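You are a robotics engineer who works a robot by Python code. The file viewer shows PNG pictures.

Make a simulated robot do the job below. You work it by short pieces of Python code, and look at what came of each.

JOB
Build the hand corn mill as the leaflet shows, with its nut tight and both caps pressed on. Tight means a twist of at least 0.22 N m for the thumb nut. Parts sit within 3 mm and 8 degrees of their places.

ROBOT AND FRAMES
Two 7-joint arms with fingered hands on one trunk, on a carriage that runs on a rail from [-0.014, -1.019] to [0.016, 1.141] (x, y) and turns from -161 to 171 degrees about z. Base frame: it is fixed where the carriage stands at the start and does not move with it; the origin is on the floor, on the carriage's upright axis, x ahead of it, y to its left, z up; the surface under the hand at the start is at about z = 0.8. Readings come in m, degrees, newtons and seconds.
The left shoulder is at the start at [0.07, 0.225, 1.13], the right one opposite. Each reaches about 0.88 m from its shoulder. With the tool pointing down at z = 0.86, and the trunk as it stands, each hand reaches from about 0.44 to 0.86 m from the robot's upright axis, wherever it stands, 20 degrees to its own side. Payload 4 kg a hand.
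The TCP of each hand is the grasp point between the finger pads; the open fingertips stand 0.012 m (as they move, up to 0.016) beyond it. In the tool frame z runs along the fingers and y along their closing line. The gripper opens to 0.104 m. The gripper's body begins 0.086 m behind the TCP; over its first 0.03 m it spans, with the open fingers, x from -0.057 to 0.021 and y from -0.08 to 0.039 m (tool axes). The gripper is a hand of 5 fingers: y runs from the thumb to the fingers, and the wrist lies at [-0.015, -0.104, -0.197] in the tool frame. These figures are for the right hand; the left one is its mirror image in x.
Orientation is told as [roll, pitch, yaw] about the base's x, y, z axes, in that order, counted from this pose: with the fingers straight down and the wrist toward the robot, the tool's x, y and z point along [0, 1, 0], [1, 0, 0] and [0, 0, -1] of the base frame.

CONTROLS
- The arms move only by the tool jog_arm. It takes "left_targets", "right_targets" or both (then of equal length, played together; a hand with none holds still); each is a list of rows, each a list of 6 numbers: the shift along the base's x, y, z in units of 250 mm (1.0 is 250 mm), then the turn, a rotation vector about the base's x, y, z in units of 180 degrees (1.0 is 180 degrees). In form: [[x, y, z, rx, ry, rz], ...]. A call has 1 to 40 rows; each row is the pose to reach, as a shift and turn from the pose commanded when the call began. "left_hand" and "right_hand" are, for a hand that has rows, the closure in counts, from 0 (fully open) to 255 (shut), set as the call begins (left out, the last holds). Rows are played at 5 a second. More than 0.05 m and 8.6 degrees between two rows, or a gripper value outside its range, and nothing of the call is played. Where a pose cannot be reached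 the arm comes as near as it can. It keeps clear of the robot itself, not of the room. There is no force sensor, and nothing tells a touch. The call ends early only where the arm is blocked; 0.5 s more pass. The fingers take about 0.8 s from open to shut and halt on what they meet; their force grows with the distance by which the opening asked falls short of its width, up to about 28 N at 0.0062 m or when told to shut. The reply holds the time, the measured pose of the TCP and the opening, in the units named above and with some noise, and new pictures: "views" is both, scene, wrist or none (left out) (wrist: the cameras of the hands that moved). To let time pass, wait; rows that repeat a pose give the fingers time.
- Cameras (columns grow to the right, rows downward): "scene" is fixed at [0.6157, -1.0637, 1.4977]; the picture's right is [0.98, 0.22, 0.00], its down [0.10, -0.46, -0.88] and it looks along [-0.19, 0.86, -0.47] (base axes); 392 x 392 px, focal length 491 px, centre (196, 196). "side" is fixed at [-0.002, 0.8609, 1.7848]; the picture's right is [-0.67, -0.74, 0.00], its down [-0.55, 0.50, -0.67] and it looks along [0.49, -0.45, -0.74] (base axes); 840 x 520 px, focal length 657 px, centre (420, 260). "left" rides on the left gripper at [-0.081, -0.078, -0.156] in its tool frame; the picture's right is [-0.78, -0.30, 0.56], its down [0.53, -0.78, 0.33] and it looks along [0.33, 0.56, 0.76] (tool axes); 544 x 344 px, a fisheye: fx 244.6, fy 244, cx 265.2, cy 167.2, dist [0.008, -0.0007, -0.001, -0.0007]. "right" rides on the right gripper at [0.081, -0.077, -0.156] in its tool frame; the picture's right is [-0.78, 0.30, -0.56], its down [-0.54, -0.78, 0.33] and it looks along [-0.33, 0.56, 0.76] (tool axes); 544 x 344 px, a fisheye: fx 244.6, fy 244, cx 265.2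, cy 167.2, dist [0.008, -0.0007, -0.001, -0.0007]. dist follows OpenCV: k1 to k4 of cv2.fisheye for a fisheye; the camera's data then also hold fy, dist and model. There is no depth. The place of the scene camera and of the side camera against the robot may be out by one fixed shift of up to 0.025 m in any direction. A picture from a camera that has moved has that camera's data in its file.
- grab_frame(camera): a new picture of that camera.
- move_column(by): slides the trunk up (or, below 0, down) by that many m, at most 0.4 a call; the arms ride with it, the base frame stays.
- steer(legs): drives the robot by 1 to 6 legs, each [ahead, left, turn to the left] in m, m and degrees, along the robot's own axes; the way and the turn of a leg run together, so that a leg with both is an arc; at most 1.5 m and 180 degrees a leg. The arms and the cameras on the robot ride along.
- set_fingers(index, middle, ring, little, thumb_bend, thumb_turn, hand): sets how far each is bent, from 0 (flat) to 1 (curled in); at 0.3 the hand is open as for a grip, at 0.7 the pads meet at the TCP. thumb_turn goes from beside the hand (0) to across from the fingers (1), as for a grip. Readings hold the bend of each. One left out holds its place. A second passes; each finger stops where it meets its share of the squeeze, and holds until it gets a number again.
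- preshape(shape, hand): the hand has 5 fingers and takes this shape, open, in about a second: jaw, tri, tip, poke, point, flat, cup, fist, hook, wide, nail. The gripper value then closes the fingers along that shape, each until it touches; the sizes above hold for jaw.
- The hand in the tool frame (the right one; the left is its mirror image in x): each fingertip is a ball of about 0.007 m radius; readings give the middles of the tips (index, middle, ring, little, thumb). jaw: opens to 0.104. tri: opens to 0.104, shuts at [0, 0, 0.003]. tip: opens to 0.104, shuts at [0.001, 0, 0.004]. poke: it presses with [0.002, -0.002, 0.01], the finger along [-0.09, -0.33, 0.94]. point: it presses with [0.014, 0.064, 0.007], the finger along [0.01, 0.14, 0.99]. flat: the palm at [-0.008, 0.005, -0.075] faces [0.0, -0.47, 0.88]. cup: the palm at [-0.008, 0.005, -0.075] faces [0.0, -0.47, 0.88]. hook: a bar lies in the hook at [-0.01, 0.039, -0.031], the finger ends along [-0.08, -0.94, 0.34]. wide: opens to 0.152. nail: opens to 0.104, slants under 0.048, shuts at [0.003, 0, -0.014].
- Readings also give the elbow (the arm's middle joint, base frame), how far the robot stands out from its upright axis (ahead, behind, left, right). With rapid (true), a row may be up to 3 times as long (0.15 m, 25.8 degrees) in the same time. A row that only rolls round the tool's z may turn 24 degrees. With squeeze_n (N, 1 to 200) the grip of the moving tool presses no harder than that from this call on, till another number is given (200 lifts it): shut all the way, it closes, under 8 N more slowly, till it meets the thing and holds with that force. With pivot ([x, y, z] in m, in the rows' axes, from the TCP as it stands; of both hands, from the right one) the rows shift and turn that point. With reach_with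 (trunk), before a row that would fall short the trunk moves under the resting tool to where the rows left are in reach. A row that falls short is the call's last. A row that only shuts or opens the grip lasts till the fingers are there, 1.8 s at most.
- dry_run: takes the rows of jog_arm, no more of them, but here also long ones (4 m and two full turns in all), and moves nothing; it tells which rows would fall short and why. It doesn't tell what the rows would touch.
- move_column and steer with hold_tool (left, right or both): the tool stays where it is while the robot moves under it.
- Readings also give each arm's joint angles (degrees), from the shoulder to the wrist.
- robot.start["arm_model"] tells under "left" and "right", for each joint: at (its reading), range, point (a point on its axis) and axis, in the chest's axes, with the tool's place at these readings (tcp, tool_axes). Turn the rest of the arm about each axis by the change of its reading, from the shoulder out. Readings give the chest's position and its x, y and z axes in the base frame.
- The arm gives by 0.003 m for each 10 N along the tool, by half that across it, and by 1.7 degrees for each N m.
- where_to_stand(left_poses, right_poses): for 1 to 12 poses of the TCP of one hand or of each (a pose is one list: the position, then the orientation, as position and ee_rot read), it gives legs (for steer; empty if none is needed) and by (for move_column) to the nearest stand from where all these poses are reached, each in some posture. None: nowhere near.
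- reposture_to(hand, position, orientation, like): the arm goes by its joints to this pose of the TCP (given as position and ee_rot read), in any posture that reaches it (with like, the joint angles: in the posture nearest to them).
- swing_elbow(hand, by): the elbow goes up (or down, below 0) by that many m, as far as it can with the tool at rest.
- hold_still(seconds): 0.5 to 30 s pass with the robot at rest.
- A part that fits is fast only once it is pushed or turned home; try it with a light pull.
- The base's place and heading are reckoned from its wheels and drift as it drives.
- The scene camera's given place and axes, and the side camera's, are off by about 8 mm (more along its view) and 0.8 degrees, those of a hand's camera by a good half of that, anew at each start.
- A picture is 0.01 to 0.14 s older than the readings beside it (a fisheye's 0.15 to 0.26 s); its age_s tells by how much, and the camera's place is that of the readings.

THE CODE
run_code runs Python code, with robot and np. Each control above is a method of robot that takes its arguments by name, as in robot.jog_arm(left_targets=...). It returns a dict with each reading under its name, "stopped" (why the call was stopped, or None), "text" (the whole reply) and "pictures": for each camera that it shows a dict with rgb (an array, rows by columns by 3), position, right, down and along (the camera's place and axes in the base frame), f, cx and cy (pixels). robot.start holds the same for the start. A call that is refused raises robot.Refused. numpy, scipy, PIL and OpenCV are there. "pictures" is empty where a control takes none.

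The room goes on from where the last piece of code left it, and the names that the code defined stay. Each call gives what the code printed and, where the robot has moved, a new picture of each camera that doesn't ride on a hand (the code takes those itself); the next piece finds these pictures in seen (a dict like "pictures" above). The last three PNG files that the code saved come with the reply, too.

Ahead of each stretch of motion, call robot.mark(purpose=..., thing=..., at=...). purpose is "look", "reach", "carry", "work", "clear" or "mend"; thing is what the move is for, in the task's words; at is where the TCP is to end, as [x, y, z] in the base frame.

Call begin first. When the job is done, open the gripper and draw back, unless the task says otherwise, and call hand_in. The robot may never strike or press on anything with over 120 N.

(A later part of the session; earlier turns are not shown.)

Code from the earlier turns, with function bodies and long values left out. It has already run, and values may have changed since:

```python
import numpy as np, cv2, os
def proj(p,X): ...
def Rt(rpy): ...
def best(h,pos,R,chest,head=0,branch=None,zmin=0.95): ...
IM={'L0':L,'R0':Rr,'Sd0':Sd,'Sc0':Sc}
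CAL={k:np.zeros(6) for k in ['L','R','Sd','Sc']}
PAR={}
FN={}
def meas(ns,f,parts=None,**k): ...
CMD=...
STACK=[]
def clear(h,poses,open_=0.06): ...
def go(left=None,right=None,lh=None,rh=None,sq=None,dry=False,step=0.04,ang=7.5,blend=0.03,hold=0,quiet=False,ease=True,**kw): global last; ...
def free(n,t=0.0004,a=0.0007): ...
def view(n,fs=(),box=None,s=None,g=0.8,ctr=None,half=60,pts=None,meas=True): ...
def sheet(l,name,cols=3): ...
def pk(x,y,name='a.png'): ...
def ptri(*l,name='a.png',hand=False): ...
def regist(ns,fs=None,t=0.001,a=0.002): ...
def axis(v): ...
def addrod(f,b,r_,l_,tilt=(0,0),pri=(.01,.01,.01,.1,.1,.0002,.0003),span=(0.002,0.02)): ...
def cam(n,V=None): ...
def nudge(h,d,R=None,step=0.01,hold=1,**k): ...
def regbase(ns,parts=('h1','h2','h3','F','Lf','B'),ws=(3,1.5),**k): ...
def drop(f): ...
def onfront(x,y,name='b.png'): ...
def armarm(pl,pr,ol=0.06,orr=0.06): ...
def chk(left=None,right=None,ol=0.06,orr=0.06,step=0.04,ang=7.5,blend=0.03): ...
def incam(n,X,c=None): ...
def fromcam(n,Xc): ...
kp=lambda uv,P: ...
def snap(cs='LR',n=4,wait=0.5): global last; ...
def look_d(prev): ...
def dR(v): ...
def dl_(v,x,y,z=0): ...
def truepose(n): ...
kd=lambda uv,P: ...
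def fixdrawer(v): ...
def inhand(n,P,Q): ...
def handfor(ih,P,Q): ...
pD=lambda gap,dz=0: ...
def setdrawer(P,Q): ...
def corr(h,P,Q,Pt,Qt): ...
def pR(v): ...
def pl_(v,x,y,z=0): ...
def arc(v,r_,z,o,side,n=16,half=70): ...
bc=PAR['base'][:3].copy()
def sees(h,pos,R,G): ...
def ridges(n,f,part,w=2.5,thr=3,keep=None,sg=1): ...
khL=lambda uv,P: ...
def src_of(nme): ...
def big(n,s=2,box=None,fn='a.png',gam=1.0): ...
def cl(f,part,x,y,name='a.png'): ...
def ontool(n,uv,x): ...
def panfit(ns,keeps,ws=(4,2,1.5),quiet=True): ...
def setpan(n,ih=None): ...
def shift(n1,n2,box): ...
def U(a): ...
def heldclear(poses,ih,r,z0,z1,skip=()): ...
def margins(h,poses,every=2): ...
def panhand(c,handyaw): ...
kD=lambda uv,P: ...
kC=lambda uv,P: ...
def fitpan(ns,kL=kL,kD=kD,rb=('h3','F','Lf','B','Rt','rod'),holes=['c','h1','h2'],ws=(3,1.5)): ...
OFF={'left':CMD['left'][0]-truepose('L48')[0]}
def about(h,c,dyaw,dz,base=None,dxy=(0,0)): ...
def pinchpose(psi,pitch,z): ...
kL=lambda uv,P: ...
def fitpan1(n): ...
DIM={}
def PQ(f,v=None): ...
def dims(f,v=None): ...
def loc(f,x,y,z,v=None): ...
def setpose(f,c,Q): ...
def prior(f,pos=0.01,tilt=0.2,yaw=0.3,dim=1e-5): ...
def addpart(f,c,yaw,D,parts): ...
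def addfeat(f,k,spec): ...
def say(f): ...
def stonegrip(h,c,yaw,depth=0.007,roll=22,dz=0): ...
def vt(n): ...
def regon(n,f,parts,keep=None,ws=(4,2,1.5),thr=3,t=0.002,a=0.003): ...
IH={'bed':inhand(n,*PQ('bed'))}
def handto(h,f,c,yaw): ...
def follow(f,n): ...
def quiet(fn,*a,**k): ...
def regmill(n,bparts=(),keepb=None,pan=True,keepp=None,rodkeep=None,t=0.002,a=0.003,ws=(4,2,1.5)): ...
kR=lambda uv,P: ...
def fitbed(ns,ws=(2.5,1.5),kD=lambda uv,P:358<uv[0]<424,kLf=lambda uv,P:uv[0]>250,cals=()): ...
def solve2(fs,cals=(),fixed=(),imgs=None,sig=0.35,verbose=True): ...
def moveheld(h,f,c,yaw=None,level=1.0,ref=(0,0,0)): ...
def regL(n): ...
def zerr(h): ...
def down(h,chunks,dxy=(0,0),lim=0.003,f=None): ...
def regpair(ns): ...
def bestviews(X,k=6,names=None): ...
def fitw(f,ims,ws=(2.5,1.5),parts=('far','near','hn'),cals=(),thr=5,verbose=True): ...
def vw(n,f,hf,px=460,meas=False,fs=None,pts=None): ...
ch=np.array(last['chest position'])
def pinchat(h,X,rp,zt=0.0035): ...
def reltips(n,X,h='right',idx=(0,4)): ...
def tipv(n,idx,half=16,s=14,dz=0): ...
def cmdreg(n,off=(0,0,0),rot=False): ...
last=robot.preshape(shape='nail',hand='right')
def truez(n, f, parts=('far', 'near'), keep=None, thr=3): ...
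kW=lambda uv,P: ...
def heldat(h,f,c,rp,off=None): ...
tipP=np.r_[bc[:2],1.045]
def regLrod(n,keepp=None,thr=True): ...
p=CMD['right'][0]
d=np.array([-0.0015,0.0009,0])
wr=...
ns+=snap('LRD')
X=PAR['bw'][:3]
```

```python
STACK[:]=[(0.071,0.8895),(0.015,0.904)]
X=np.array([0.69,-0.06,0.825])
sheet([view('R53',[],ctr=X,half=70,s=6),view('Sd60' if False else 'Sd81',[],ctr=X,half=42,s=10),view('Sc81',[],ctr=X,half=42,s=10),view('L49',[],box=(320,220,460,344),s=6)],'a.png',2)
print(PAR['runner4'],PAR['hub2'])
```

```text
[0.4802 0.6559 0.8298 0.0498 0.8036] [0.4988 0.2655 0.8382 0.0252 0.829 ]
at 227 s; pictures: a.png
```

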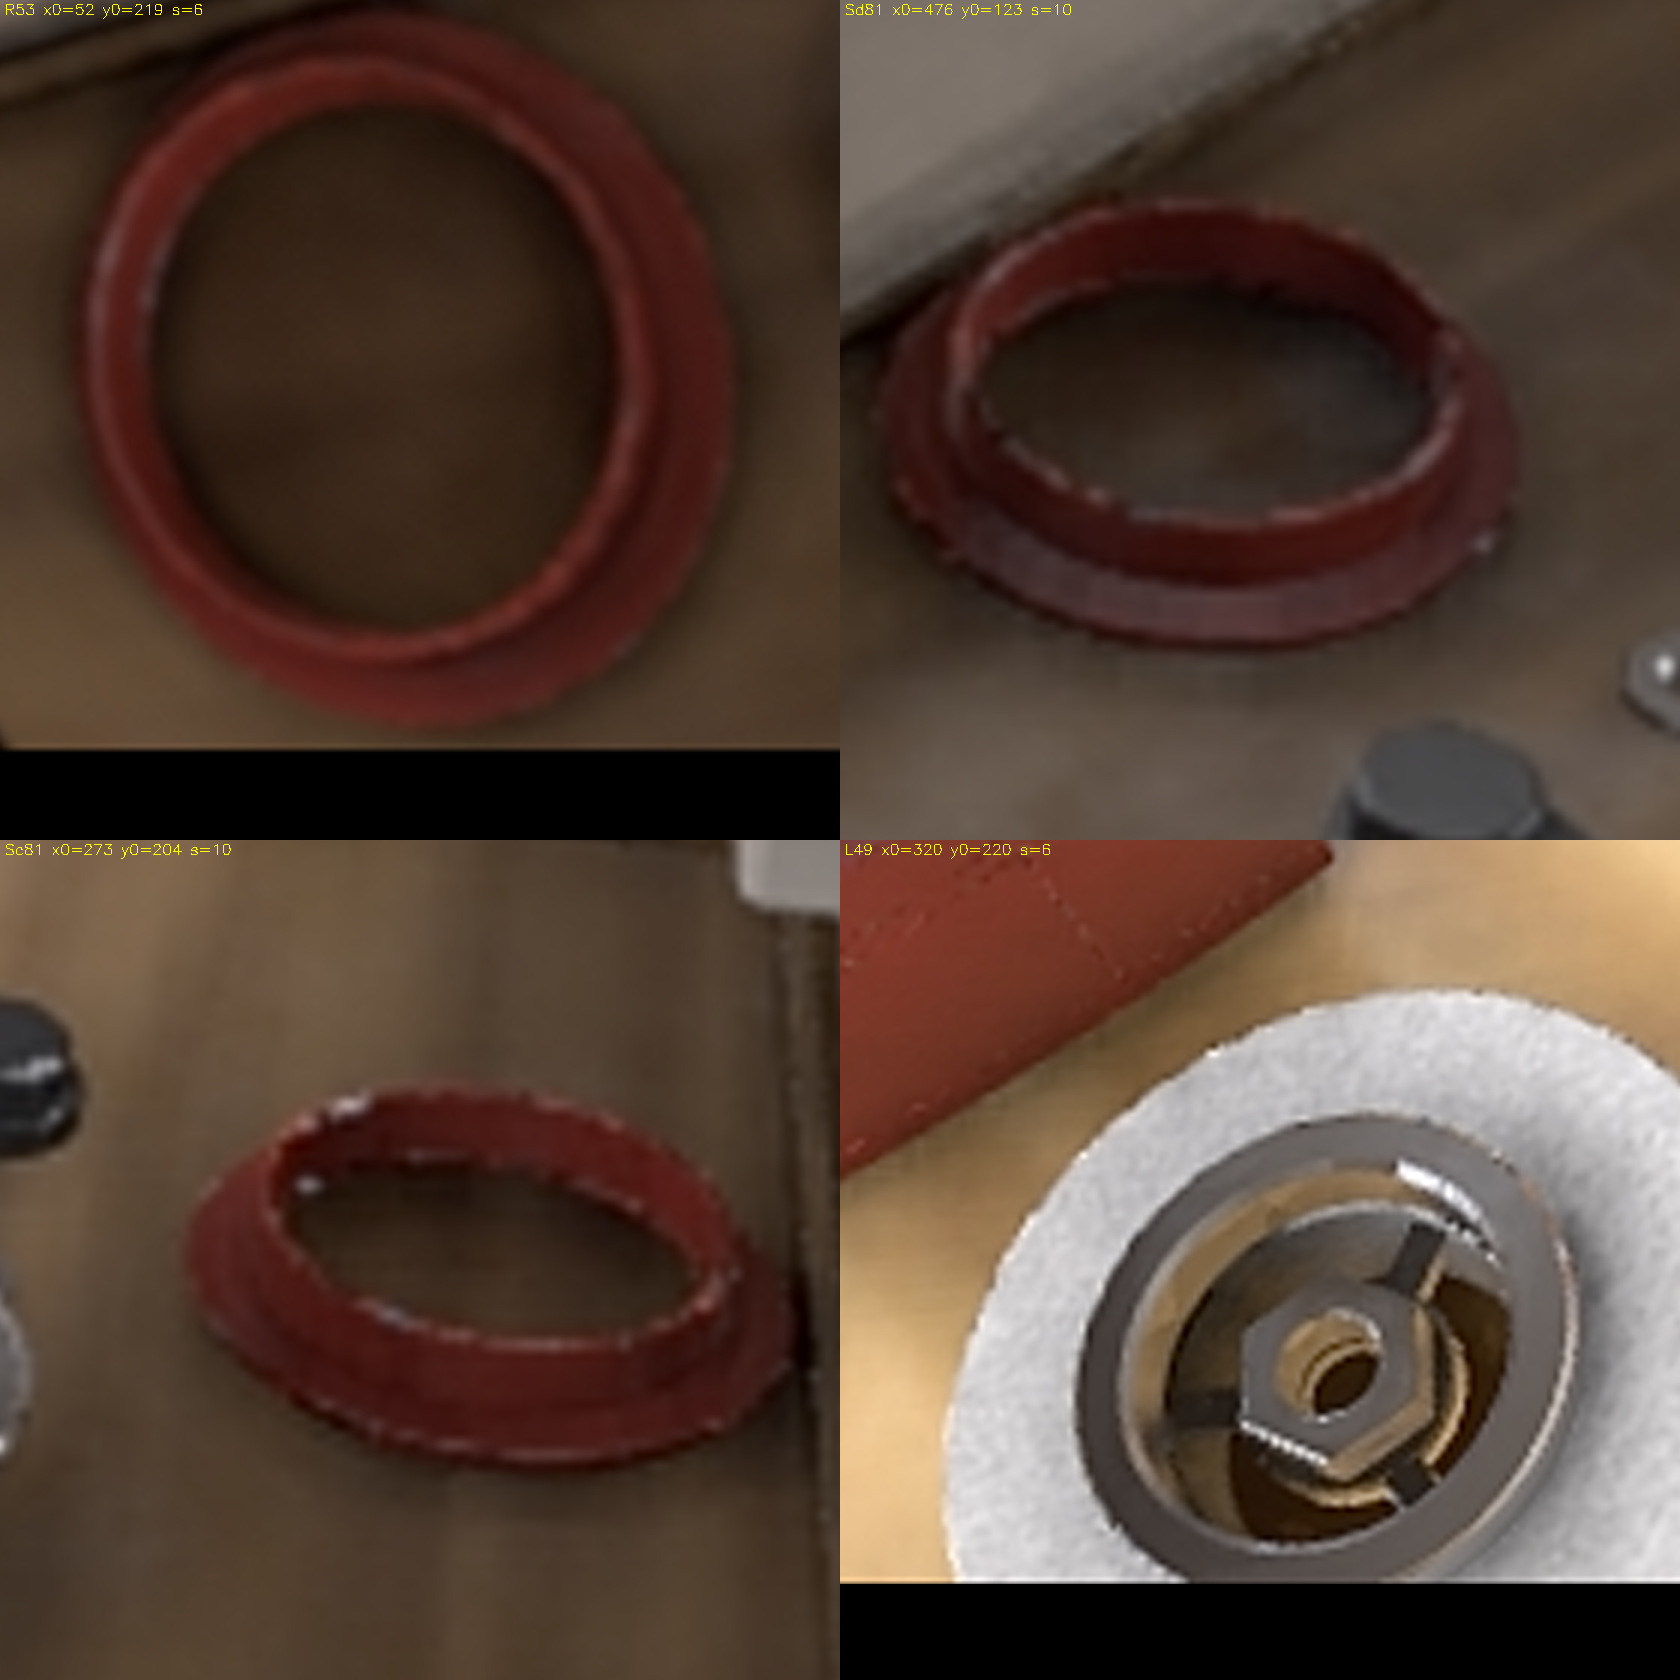

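```python
addpart('ring',[0.69,-0.06,0.838],0,dict(r=0.056,t=0.003,h=0.018,rf=0.071,tf=0.003),dict(ofar=('far','0,0,0,r',20,75),rim=('circ','0,0,0,r-t/2',48),inear=('near','0,0,0,r-t',18,70),ifar=('far','0,0,-h-tf,r-t',14,55),onear=('near','0,0,-h,r',16,60),fl=('near','0,0,-h,rf',24,100),flb=('near','0,0,-h-tf,rf',18,70)))
Xr=ptri((1208,365),(503,1215)); PAR['ring'][:3]=Xr; prior('ring',0.005,1e-4,1e-5,[0.003,0.0005,0.004,0.003,0.001])
sheet([vw('R53','ring',70,840),vw('Sd81','ring',42,840),vw('Sc81','ring',42,840)],'b.png',2)
for w in (2.5,1.5,1.2):
    meas(['R53','Sd81','Sc81'],'ring',['ofar','inear','ifar','flb'],w=w,thr=2.5); meas(['Sd81'],'ring',['onear'],w=w,thr=2); solve2(['ring'],verbose=w<1.3)
say('ring')
addpart('run',[0.4798,0.6557,0.8295],0,dict(r=0.05,h=0.026,rh=0.026,hh=0.009,ri=0.021,a=0.0095,hx=0.006),dict(top=('circ','0,0,0,r',48),bot=('near','0,0,-h,r',18),htop=('circ','0,0,hh,rh',28),hfar=('far','0,0,hh,rh',16,80),hin=('circ','0,0,hh,ri',24),hex=('hex','0,0,hx,a',3),cc=('pt','0,0,hx')))
prior('run',0.003,1e-4,1,[0.0005,0.001,0.001,0.001,0.002,0.002,0.005])
sheet([vw('R53','ring',70,840,meas=True),vw('Sd81','ring',42,840,meas=True),vw('Sc81','ring',42,840,meas=True),vw('L49','run',60,840)],'a.png',2)
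```

```text
tri [ 0.7051 -0.0534  0.8372] res mm [1.6 1.6]
ring [704.1 -53.3 835.1   0.    0.    0. ] +- [0.1 0.1 0.2 0.1 0.1 0. ]
{('R53', 'ring'): (68, 0.2), ('Sd81', 'ring'): (84, 0.23), ('Sc81', 'ring'): (68, 0.21)}
ring c [ 0.7041 -0.0533  0.8351] from rod mm [ 230.  -541.6] axis deg [ 0. -0.] yaw 0.0 {'r': np.float64(57.6), 't': np.float64(4.8), 'h': np.float64(13.1), 'rf': np.float64(71.3), 'tf': np.float64(3.6)}
at 227 s; pictures: b.png, a.png
```

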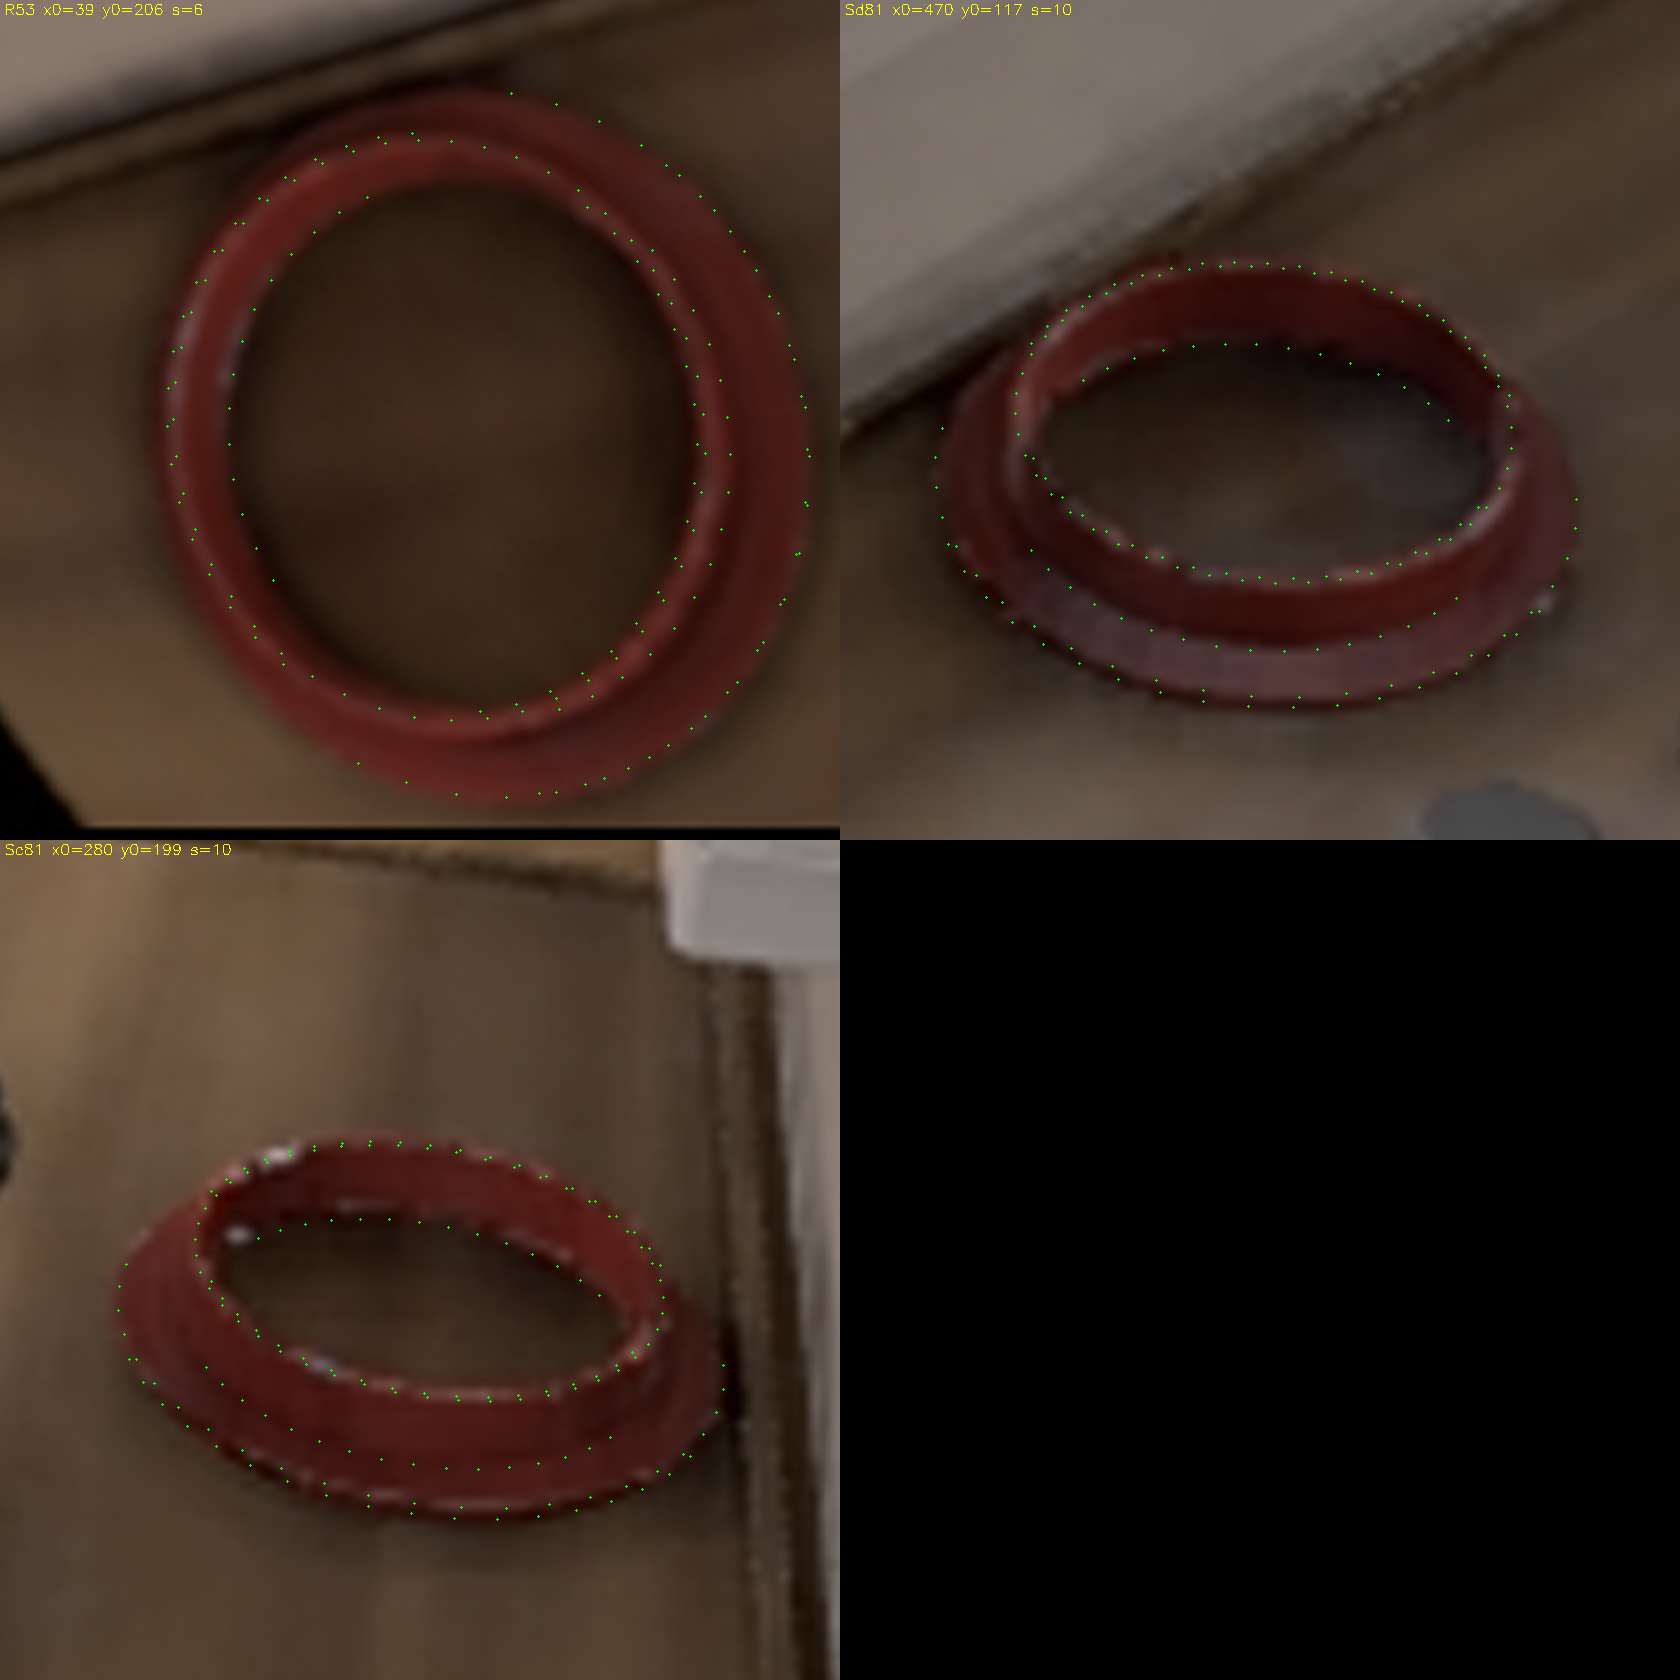

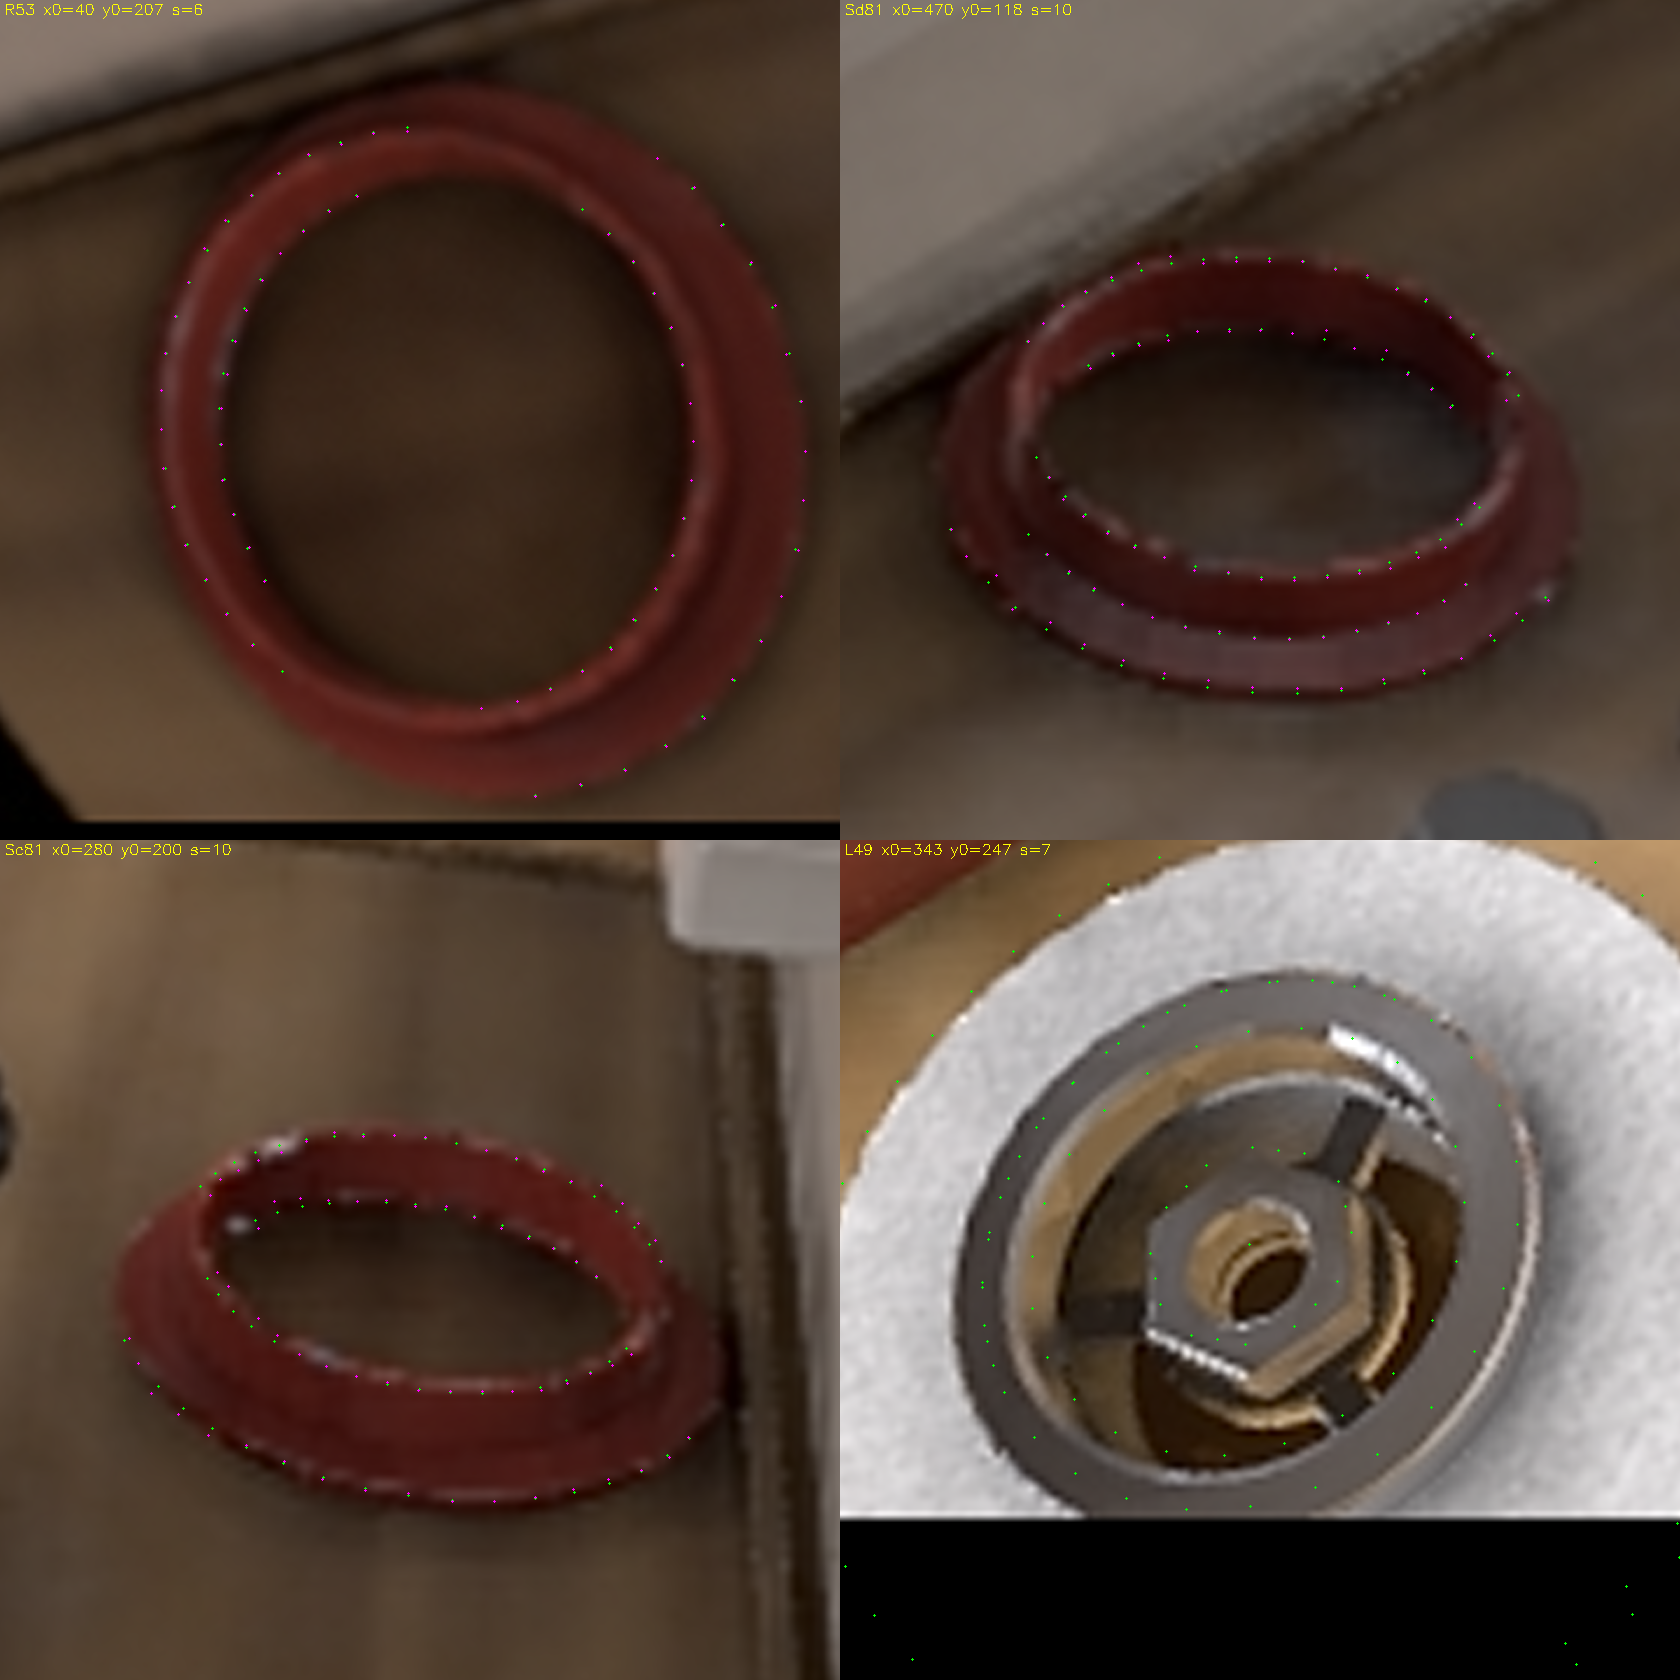

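```python
import inspect
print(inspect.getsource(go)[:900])
ns=snap('LRDC',wait=0); print(ns)
CAL[ns[0]]=CAL['L82'].copy()+np.r_[np.array(IM['L82']['position'])-IM[ns[0]]['position'],0,0,0]; free(ns[0],0.002,0.003)
sheet([view(ns[0],['run','pan'],s=2,meas=False),view(ns[1],[],s=2)],'a.png',1)
big(ns[2],2,fn='b.png'); big(ns[3],2,fn='c.png')
print(DIM['run'],DIM['ring'],PAR['ring'],FN['ring'].keys())
```

```text
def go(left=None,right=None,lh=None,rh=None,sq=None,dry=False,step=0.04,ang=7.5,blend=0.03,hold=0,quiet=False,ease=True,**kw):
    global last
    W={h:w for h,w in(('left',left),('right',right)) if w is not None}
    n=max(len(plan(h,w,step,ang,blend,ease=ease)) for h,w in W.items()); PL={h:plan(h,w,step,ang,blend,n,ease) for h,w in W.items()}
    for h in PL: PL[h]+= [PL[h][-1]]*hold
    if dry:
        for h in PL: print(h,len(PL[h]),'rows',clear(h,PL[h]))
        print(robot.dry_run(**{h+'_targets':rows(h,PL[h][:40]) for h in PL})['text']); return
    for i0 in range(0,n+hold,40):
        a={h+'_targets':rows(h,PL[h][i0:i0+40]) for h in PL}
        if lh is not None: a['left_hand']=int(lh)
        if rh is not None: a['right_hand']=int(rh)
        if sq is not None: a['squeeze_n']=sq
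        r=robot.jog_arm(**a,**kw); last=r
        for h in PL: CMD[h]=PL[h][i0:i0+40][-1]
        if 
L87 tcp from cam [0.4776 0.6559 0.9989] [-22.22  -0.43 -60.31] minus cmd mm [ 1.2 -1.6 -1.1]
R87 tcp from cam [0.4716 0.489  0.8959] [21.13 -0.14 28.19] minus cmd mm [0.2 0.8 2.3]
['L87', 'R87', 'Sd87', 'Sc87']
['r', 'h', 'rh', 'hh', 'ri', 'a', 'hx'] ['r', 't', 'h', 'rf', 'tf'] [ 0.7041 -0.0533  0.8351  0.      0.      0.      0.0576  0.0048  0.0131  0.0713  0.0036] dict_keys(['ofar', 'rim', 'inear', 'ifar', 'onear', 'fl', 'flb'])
at 227 s; pictures: a.png, b.png, c.png
```

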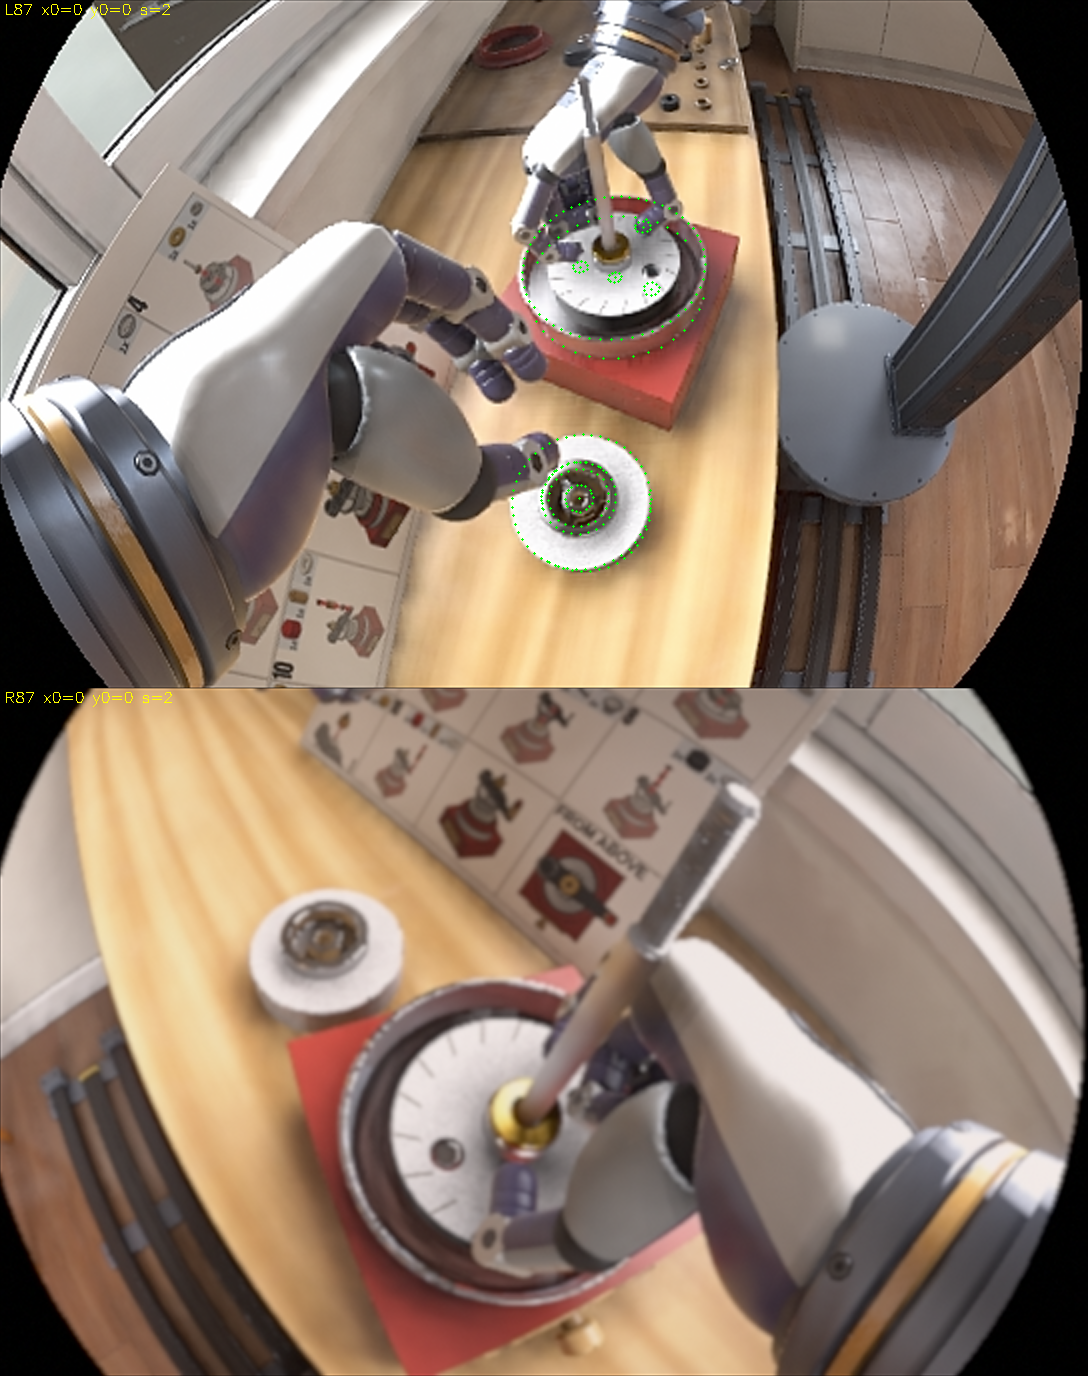

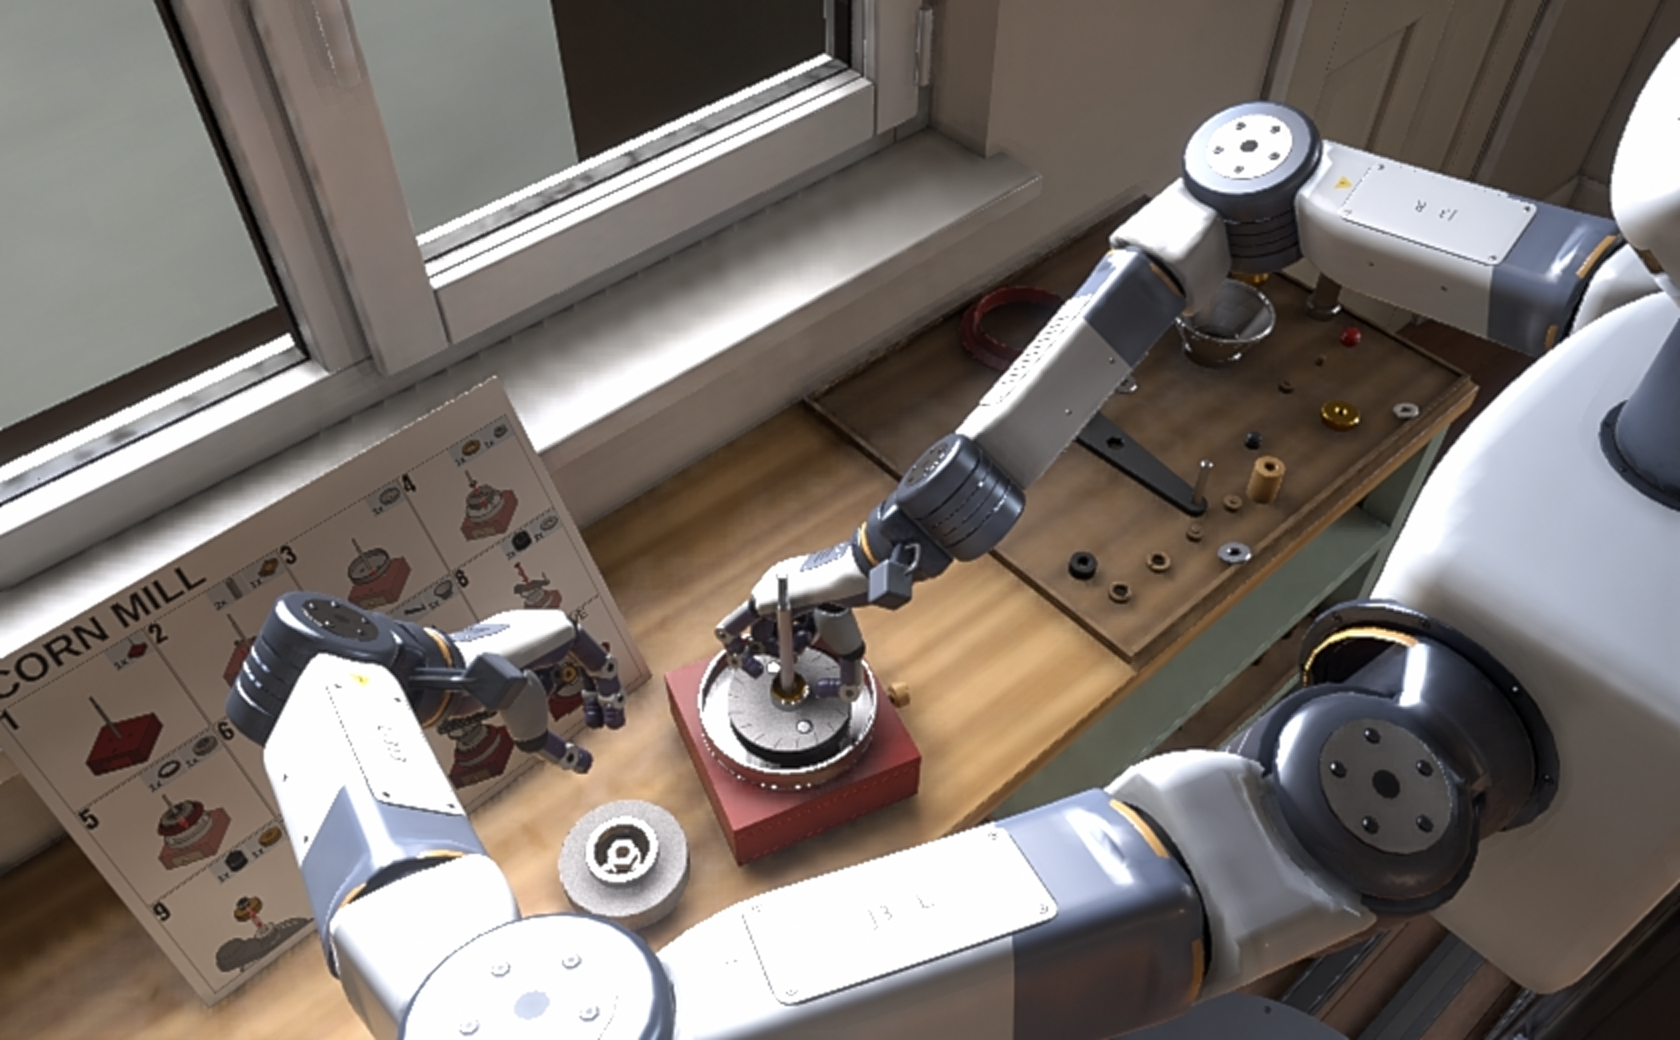

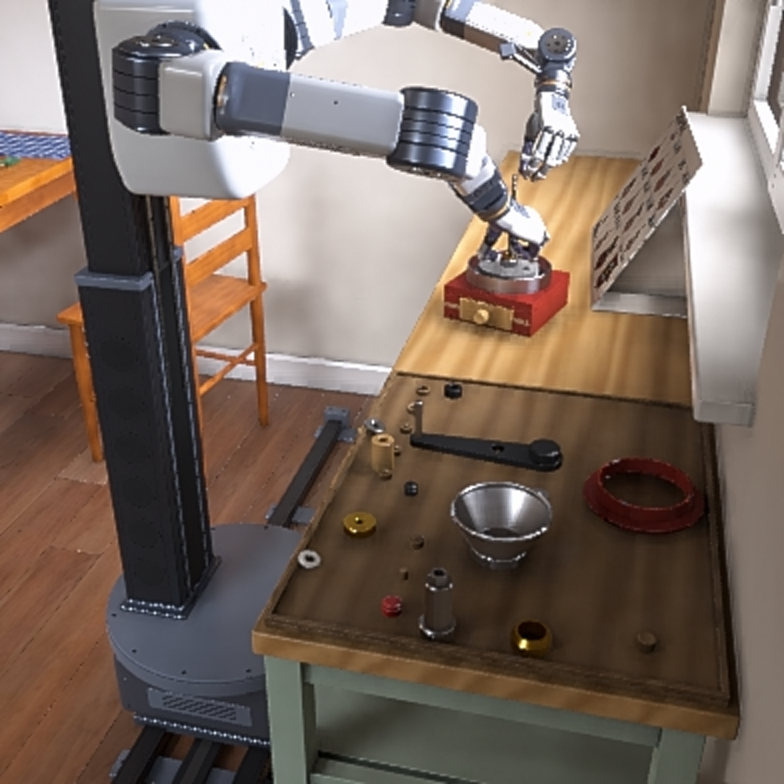

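```python
regLrod('L87')
print(FN['run'].keys())
prior('run',0.01,1e-4,1.0,[0.0005,0.001,0.002,0.002,0.002,0.002,0.004])
for w in (3,2,1.5):
    meas(['L87'],'run',['top'],w=w,keep=lambda uv,P: not(uv[0]<282 and uv[1]<250)); meas(['Sd87'],'run',['top','htop','hin'],w=w); 
    quiet(solve2,['run'])
solve2(['run']); say('run')
sheet([vw('L87','run',45,720,True),vw('Sd87','run',45,720,True),view('L87',[],ctr=PAR['run'][:3],half=45,s=8),view('Sd87',[],ctr=PAR['run'][:3],half=45,s=8)],'a.png',2)
```

```text
reg L87 [-0.9 -0.4 -0.1  0.1 -3.5  1.1]
dict_keys(['top', 'bot', 'htop', 'hfar', 'hin', 'hex', 'cc'])
run [480.6 655.7 828.7   0.   -0.  -12.8] +- [  0.2   0.1   0.5   0.1   0.1 236.9]
{('L87', 'run'): (37, 0.18), ('Sd87', 'run'): (99, 0.16)}
run c [0.4806 0.6557 0.8287] from rod mm [  6.4 167.4] axis deg [-0. -0.] yaw -0.7 {'r': np.float64(49.8), 'h': np.float64(26.0), 'rh': np.float64(27.8), 'hh': np.float64(11.6), 'ri': np.float64(21.4), 'a': np.float64(9.5), 'hx': np.float64(6.0)}
at 227 s; pictures: a.png
```

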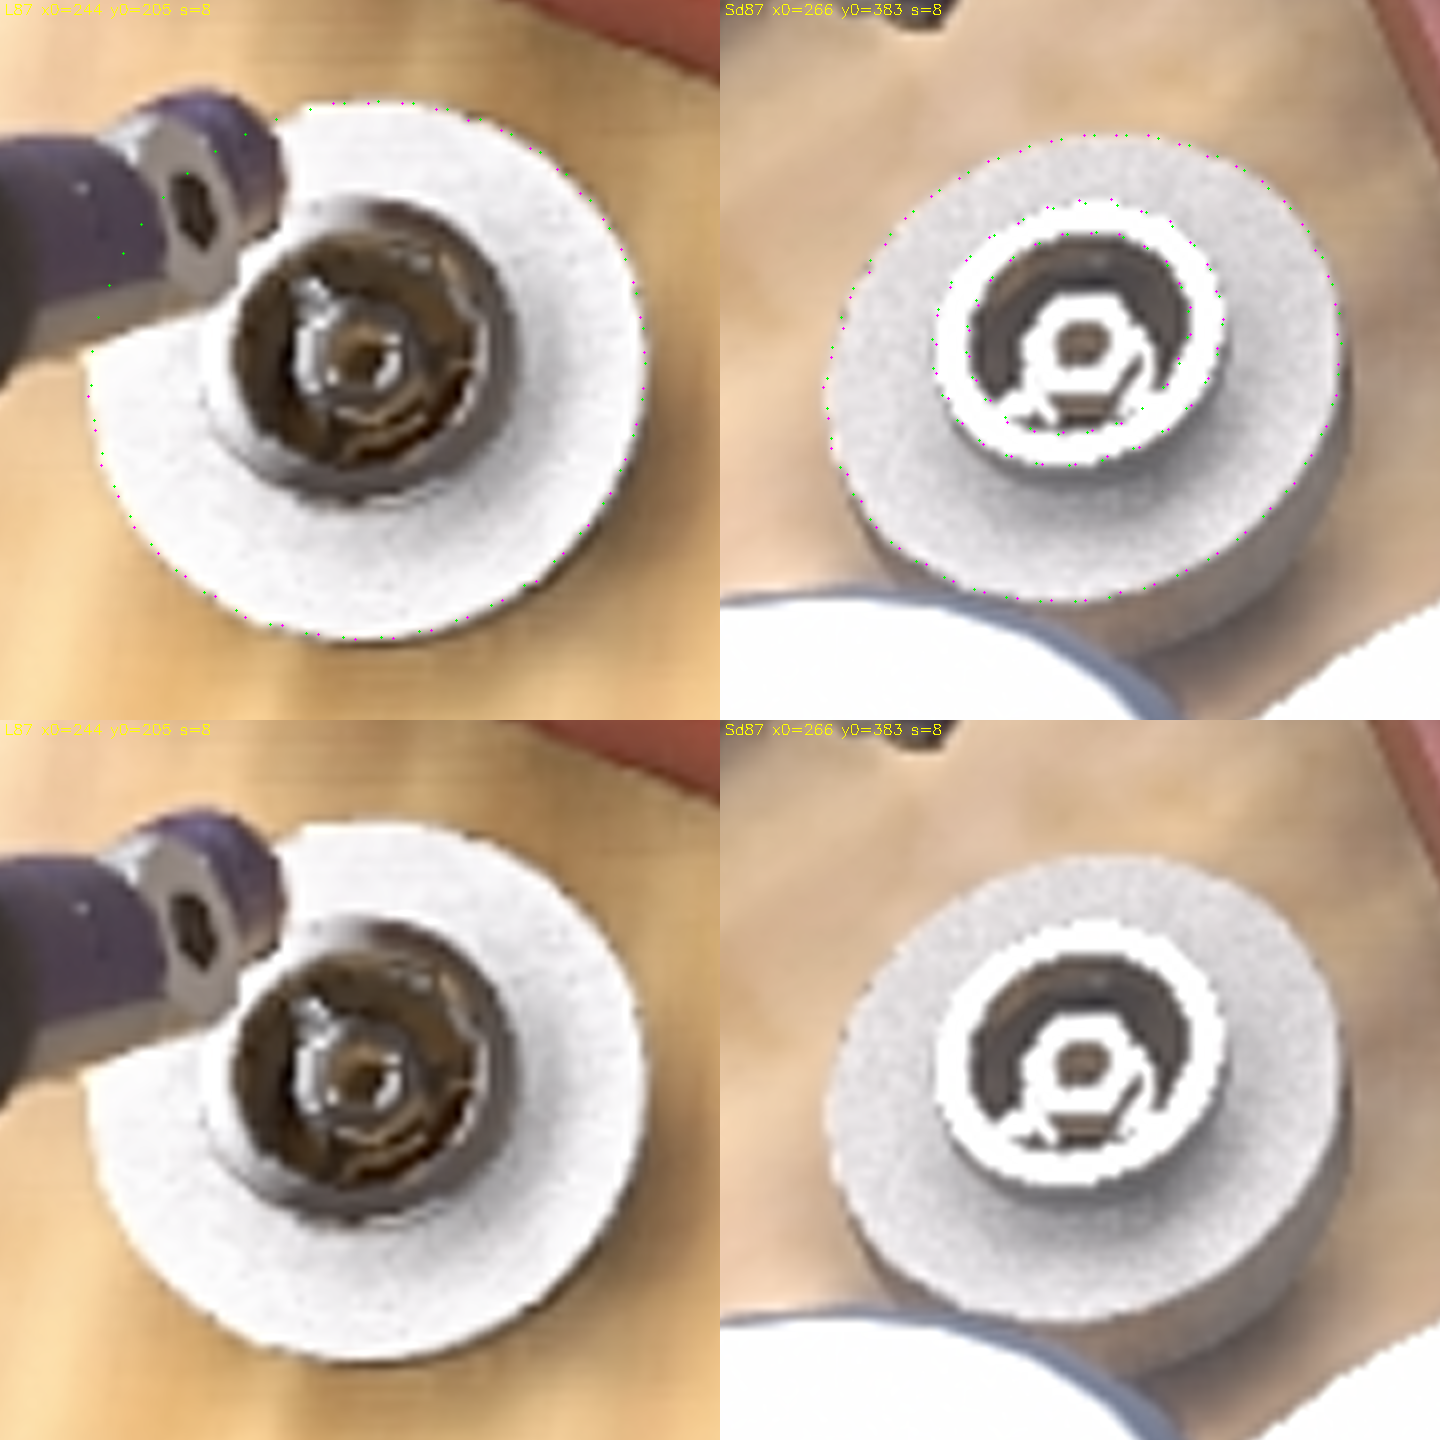

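```python
c=PAR['run'][:3]
g=stonegrip('left',c,-60,depth=0.011); print(g[0],CMD['left'][0])
print('left margins',[best('left',g[0]+[0,0,dz],g[1],ch,branch=1)[0] for dz in(0,0.1,0.26)])
for z in (1.09,1.0,0.905): print(z,best('left',np.r_[bc[:2],z],g[1],ch,branch=1)[0])
print(clear('left',[g],0.104))
# ring grip candidates
rc=PAR['ring'][:3]
for yaw in(-100,-90,-80,-70,-60,-50):
  for roll in (20,24):
    R=Rt([roll,0,yaw]); p=rc+[0,0,-0.002]
    print(yaw,roll,int(best('right',p,R,ch,branch=-1)[0]),clear('right',[(p,R)],0.135))
# observer candidates
def pcam(h,p,R,like):
    q=dict(cam(like)); p0,R0=truepose(like); D=R@R0.T
    q['position']=p+D@(np.array(q['position'])-p0)
    for k in('right','down','along'): q[k]=D@np.array(q[k])
    return q
for p,rp in(((0.52,0.32,0.93),(21,0,28)),((0.52,0.32,0.98),(21,0,28)),((0.52,0.30,0.96),(21,-15,28)),((0.50,0.30,0.96),(10,-20,35))):
    q=pcam('right',np.array(p),Rt(rp),'R87'); print(p,rp,np.round(q['position'],3),np.round(proj(q,np.array([tipP,tipP+[0,0,0.045],np.r_[bc[:2],0.9]]))).tolist(),int(best('right',np.array(p),Rt(rp),ch,branch=-1)[0]))
```

```text
[0.4789 0.6589 0.8174] [0.4764 0.6575 1.    ]
left margins [np.float64(44.02743072257522), np.float64(40.91220929335586), np.float64(32.36786597310943)]
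1.09 40.454513583363735
1.0 41.39924570302702
0.905 47.010952855968526
{'table': (-0.003, 0, 18), 'base': (0.001, 0, 14), 'leaf': (0.037, 0, 20), 'stack0': (0.013, 0, 14)}
-100 20 36 {'table': (0.014, 0, 18), 'sill': (0.003, 0, 2), 'wall': (0.009, 0, 2)}
-100 24 35 {'table': (0.012, 0, 18), 'sill': (0.005, 0, 2), 'wall': (0.021, 0, 2)}
-90 20 35 {'table': (0.014, 0, 18), 'sill': (0.004, 0, 2), 'wall': (0.022, 0, 2)}
-90 24 32 {'table': (0.012, 0, 18), 'sill': (0.008, 0, 2), 'wall': (0.034, 0, 2)}
-80 20 34 {'table': (0.014, 0, 18), 'sill': (0.008, 0, 2), 'wall': (0.033, 0, 14)}
-80 24 36 {'table': (0.012, 0, 18), 'sill': (0.016, 0, 2), 'wall': (0.033, 0, 14)}
-70 20 39 {'table': (0.014, 0, 18), 'sill': (0.017, 0, 2), 'wall': (0.01, 0, 14)}
-70 24 42 {'table': (0.012, 0, 18), 'sill': (0.026, 0, 2), 'wall': (0.011, 0, 14)}
-60 20 44 {'table': (0.014, 0, 18), 'sill': (0.027, 0, 2), 'wall': (-0.011, 0, 14)}
-60 24 45 {'table': (0.012, 0, 18), 'sill': (0.034, 0, 12), 'wall': (-0.01, 0, 14)}
-50 20 40 {'table': (0.014, 0, 18), 'sill': (0.025, 0, 12), 'wall': (-0.029, 0, 14)}
-50 24 35 {'table': (0.012, 0, 18), 'sill': (0.029, 0, 12), 'wall': (-0.029, 0, 14)}
(0.52, 0.32, 0.93) (21, 0, 28) [0.447 0.301 1.108] [[85.0, 1.0], [80.0, -58.0], [116.0, 129.0]] 38
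(0.52, 0.32, 0.98) (21, 0, 28) [0.447 0.301 1.158] [[95.0, 56.0], [86.0, 7.0], [126.0, 154.0]] 37
(0.52, 0.3, 0.96) (21, -15, 28) [0.408 0.261 1.113] [[105.0, 31.0], [110.0, -17.0], [110.0, 149.0]] 22
(0.5, 0.3, 0.96) (10, -20, 35) [0.366 0.269 1.096] [[159.0, 7.0], [179.0, -37.0], [124.0, 124.0]] 14
at 227 s; pictures: none, as the robot has not moved
```

```python
print(clear('left',[g],0.06))
for yaw in(-80,-70,-60,-50,-40):
  for roll in (20,):
    R=Rt([roll,0,yaw]); p=rc+[0,0,-0.002]
    print(yaw,roll,int(best('right',p,R,ch,branch=-1)[0]),clear('right',[(p,R)],0.075))
for p,rp in(((0.48,0.32,0.99),(21,0,28)),((0.46,0.32,0.99),(21,0,28)),((0.48,0.32,0.99),(21,0,38)),((0.48,0.33,1.0),(21,0,35))):
    q=pcam('right',np.array(p),Rt(rp),'R87'); print(p,rp,np.round(q['position'],3),np.round(proj(q,np.array([tipP,tipP+[0,0,0.045],np.r_[bc[:2],0.9]]))).tolist(),int(best('right',np.array(p),Rt(rp),ch,branch=-1)[0]))
p0,R0=CMD['right']
wr=[(p0+[0,0,0.018]+np.r_[U(-62)[:2],0]*0.006,None),(p0+[0,0,0.035]+np.r_[U(-62)[:2],0]*0.06,None),((0.48,0.33,1.0),(21,0,33))]
wl=[(g[0]+[0,0,0.10],None),(g[0]+[0,0,0.032],None)]
chk(left=wl,right=wr,orr=0.03,step=0.025)
```

```text
{'table': (-0.003, 0, 18), 'base': (0.03, 0, 14)}
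-80 20 34 {'table': (0.014, 0, 18), 'sill': (0.008, 0, 2), 'wall': (0.036, 0, 2)}
-70 20 39 {'table': (0.014, 0, 18), 'sill': (0.017, 0, 2), 'wall': (0.031, 0, 14)}
-60 20 44 {'table': (0.014, 0, 18), 'sill': (0.027, 0, 2), 'wall': (0.019, 0, 14)}
-50 20 40 {'table': (0.014, 0, 18), 'sill': (0.025, 0, 12), 'wall': (0.009, 0, 14)}
-40 20 30 {'table': (0.014, 0, 18), 'sill': (0.02, 0, 12), 'wall': (0.001, 0, 14)}
(0.48, 0.32, 0.99) (21, 0, 28) [0.407 0.301 1.168] [[139.0, 49.0], [136.0, 3.0], [153.0, 144.0]] 28
(0.46, 0.32, 0.99) (21, 0, 28) [0.387 0.301 1.168] [[159.0, 42.0], [159.0, -2.0], [166.0, 137.0]] 24
(0.48, 0.32, 0.99) (21, 0, 38) [0.411 0.289 1.168] [[168.0, 40.0], [170.0, -4.0], [172.0, 134.0]] 32
(0.48, 0.33, 1.0) (21, 0, 35) [0.41  0.303 1.178] [[163.0, 56.0], [163.0, 13.0], [170.0, 146.0]] 31
left 10 rows {'table': (0.029, 9, 18), 'base': (0.03, 8, 14)}
right 10 rows {'rod': (0.012, 0, 11), 'base': (0.024, 0, 18), 'stack0': (-0.001, 0, 18), 'stack1': (0.006, 0, 14)}
arm-arm (np.float64(0.098), 0)
every row is in reach
left
at 227 s; pictures: scene, side
```

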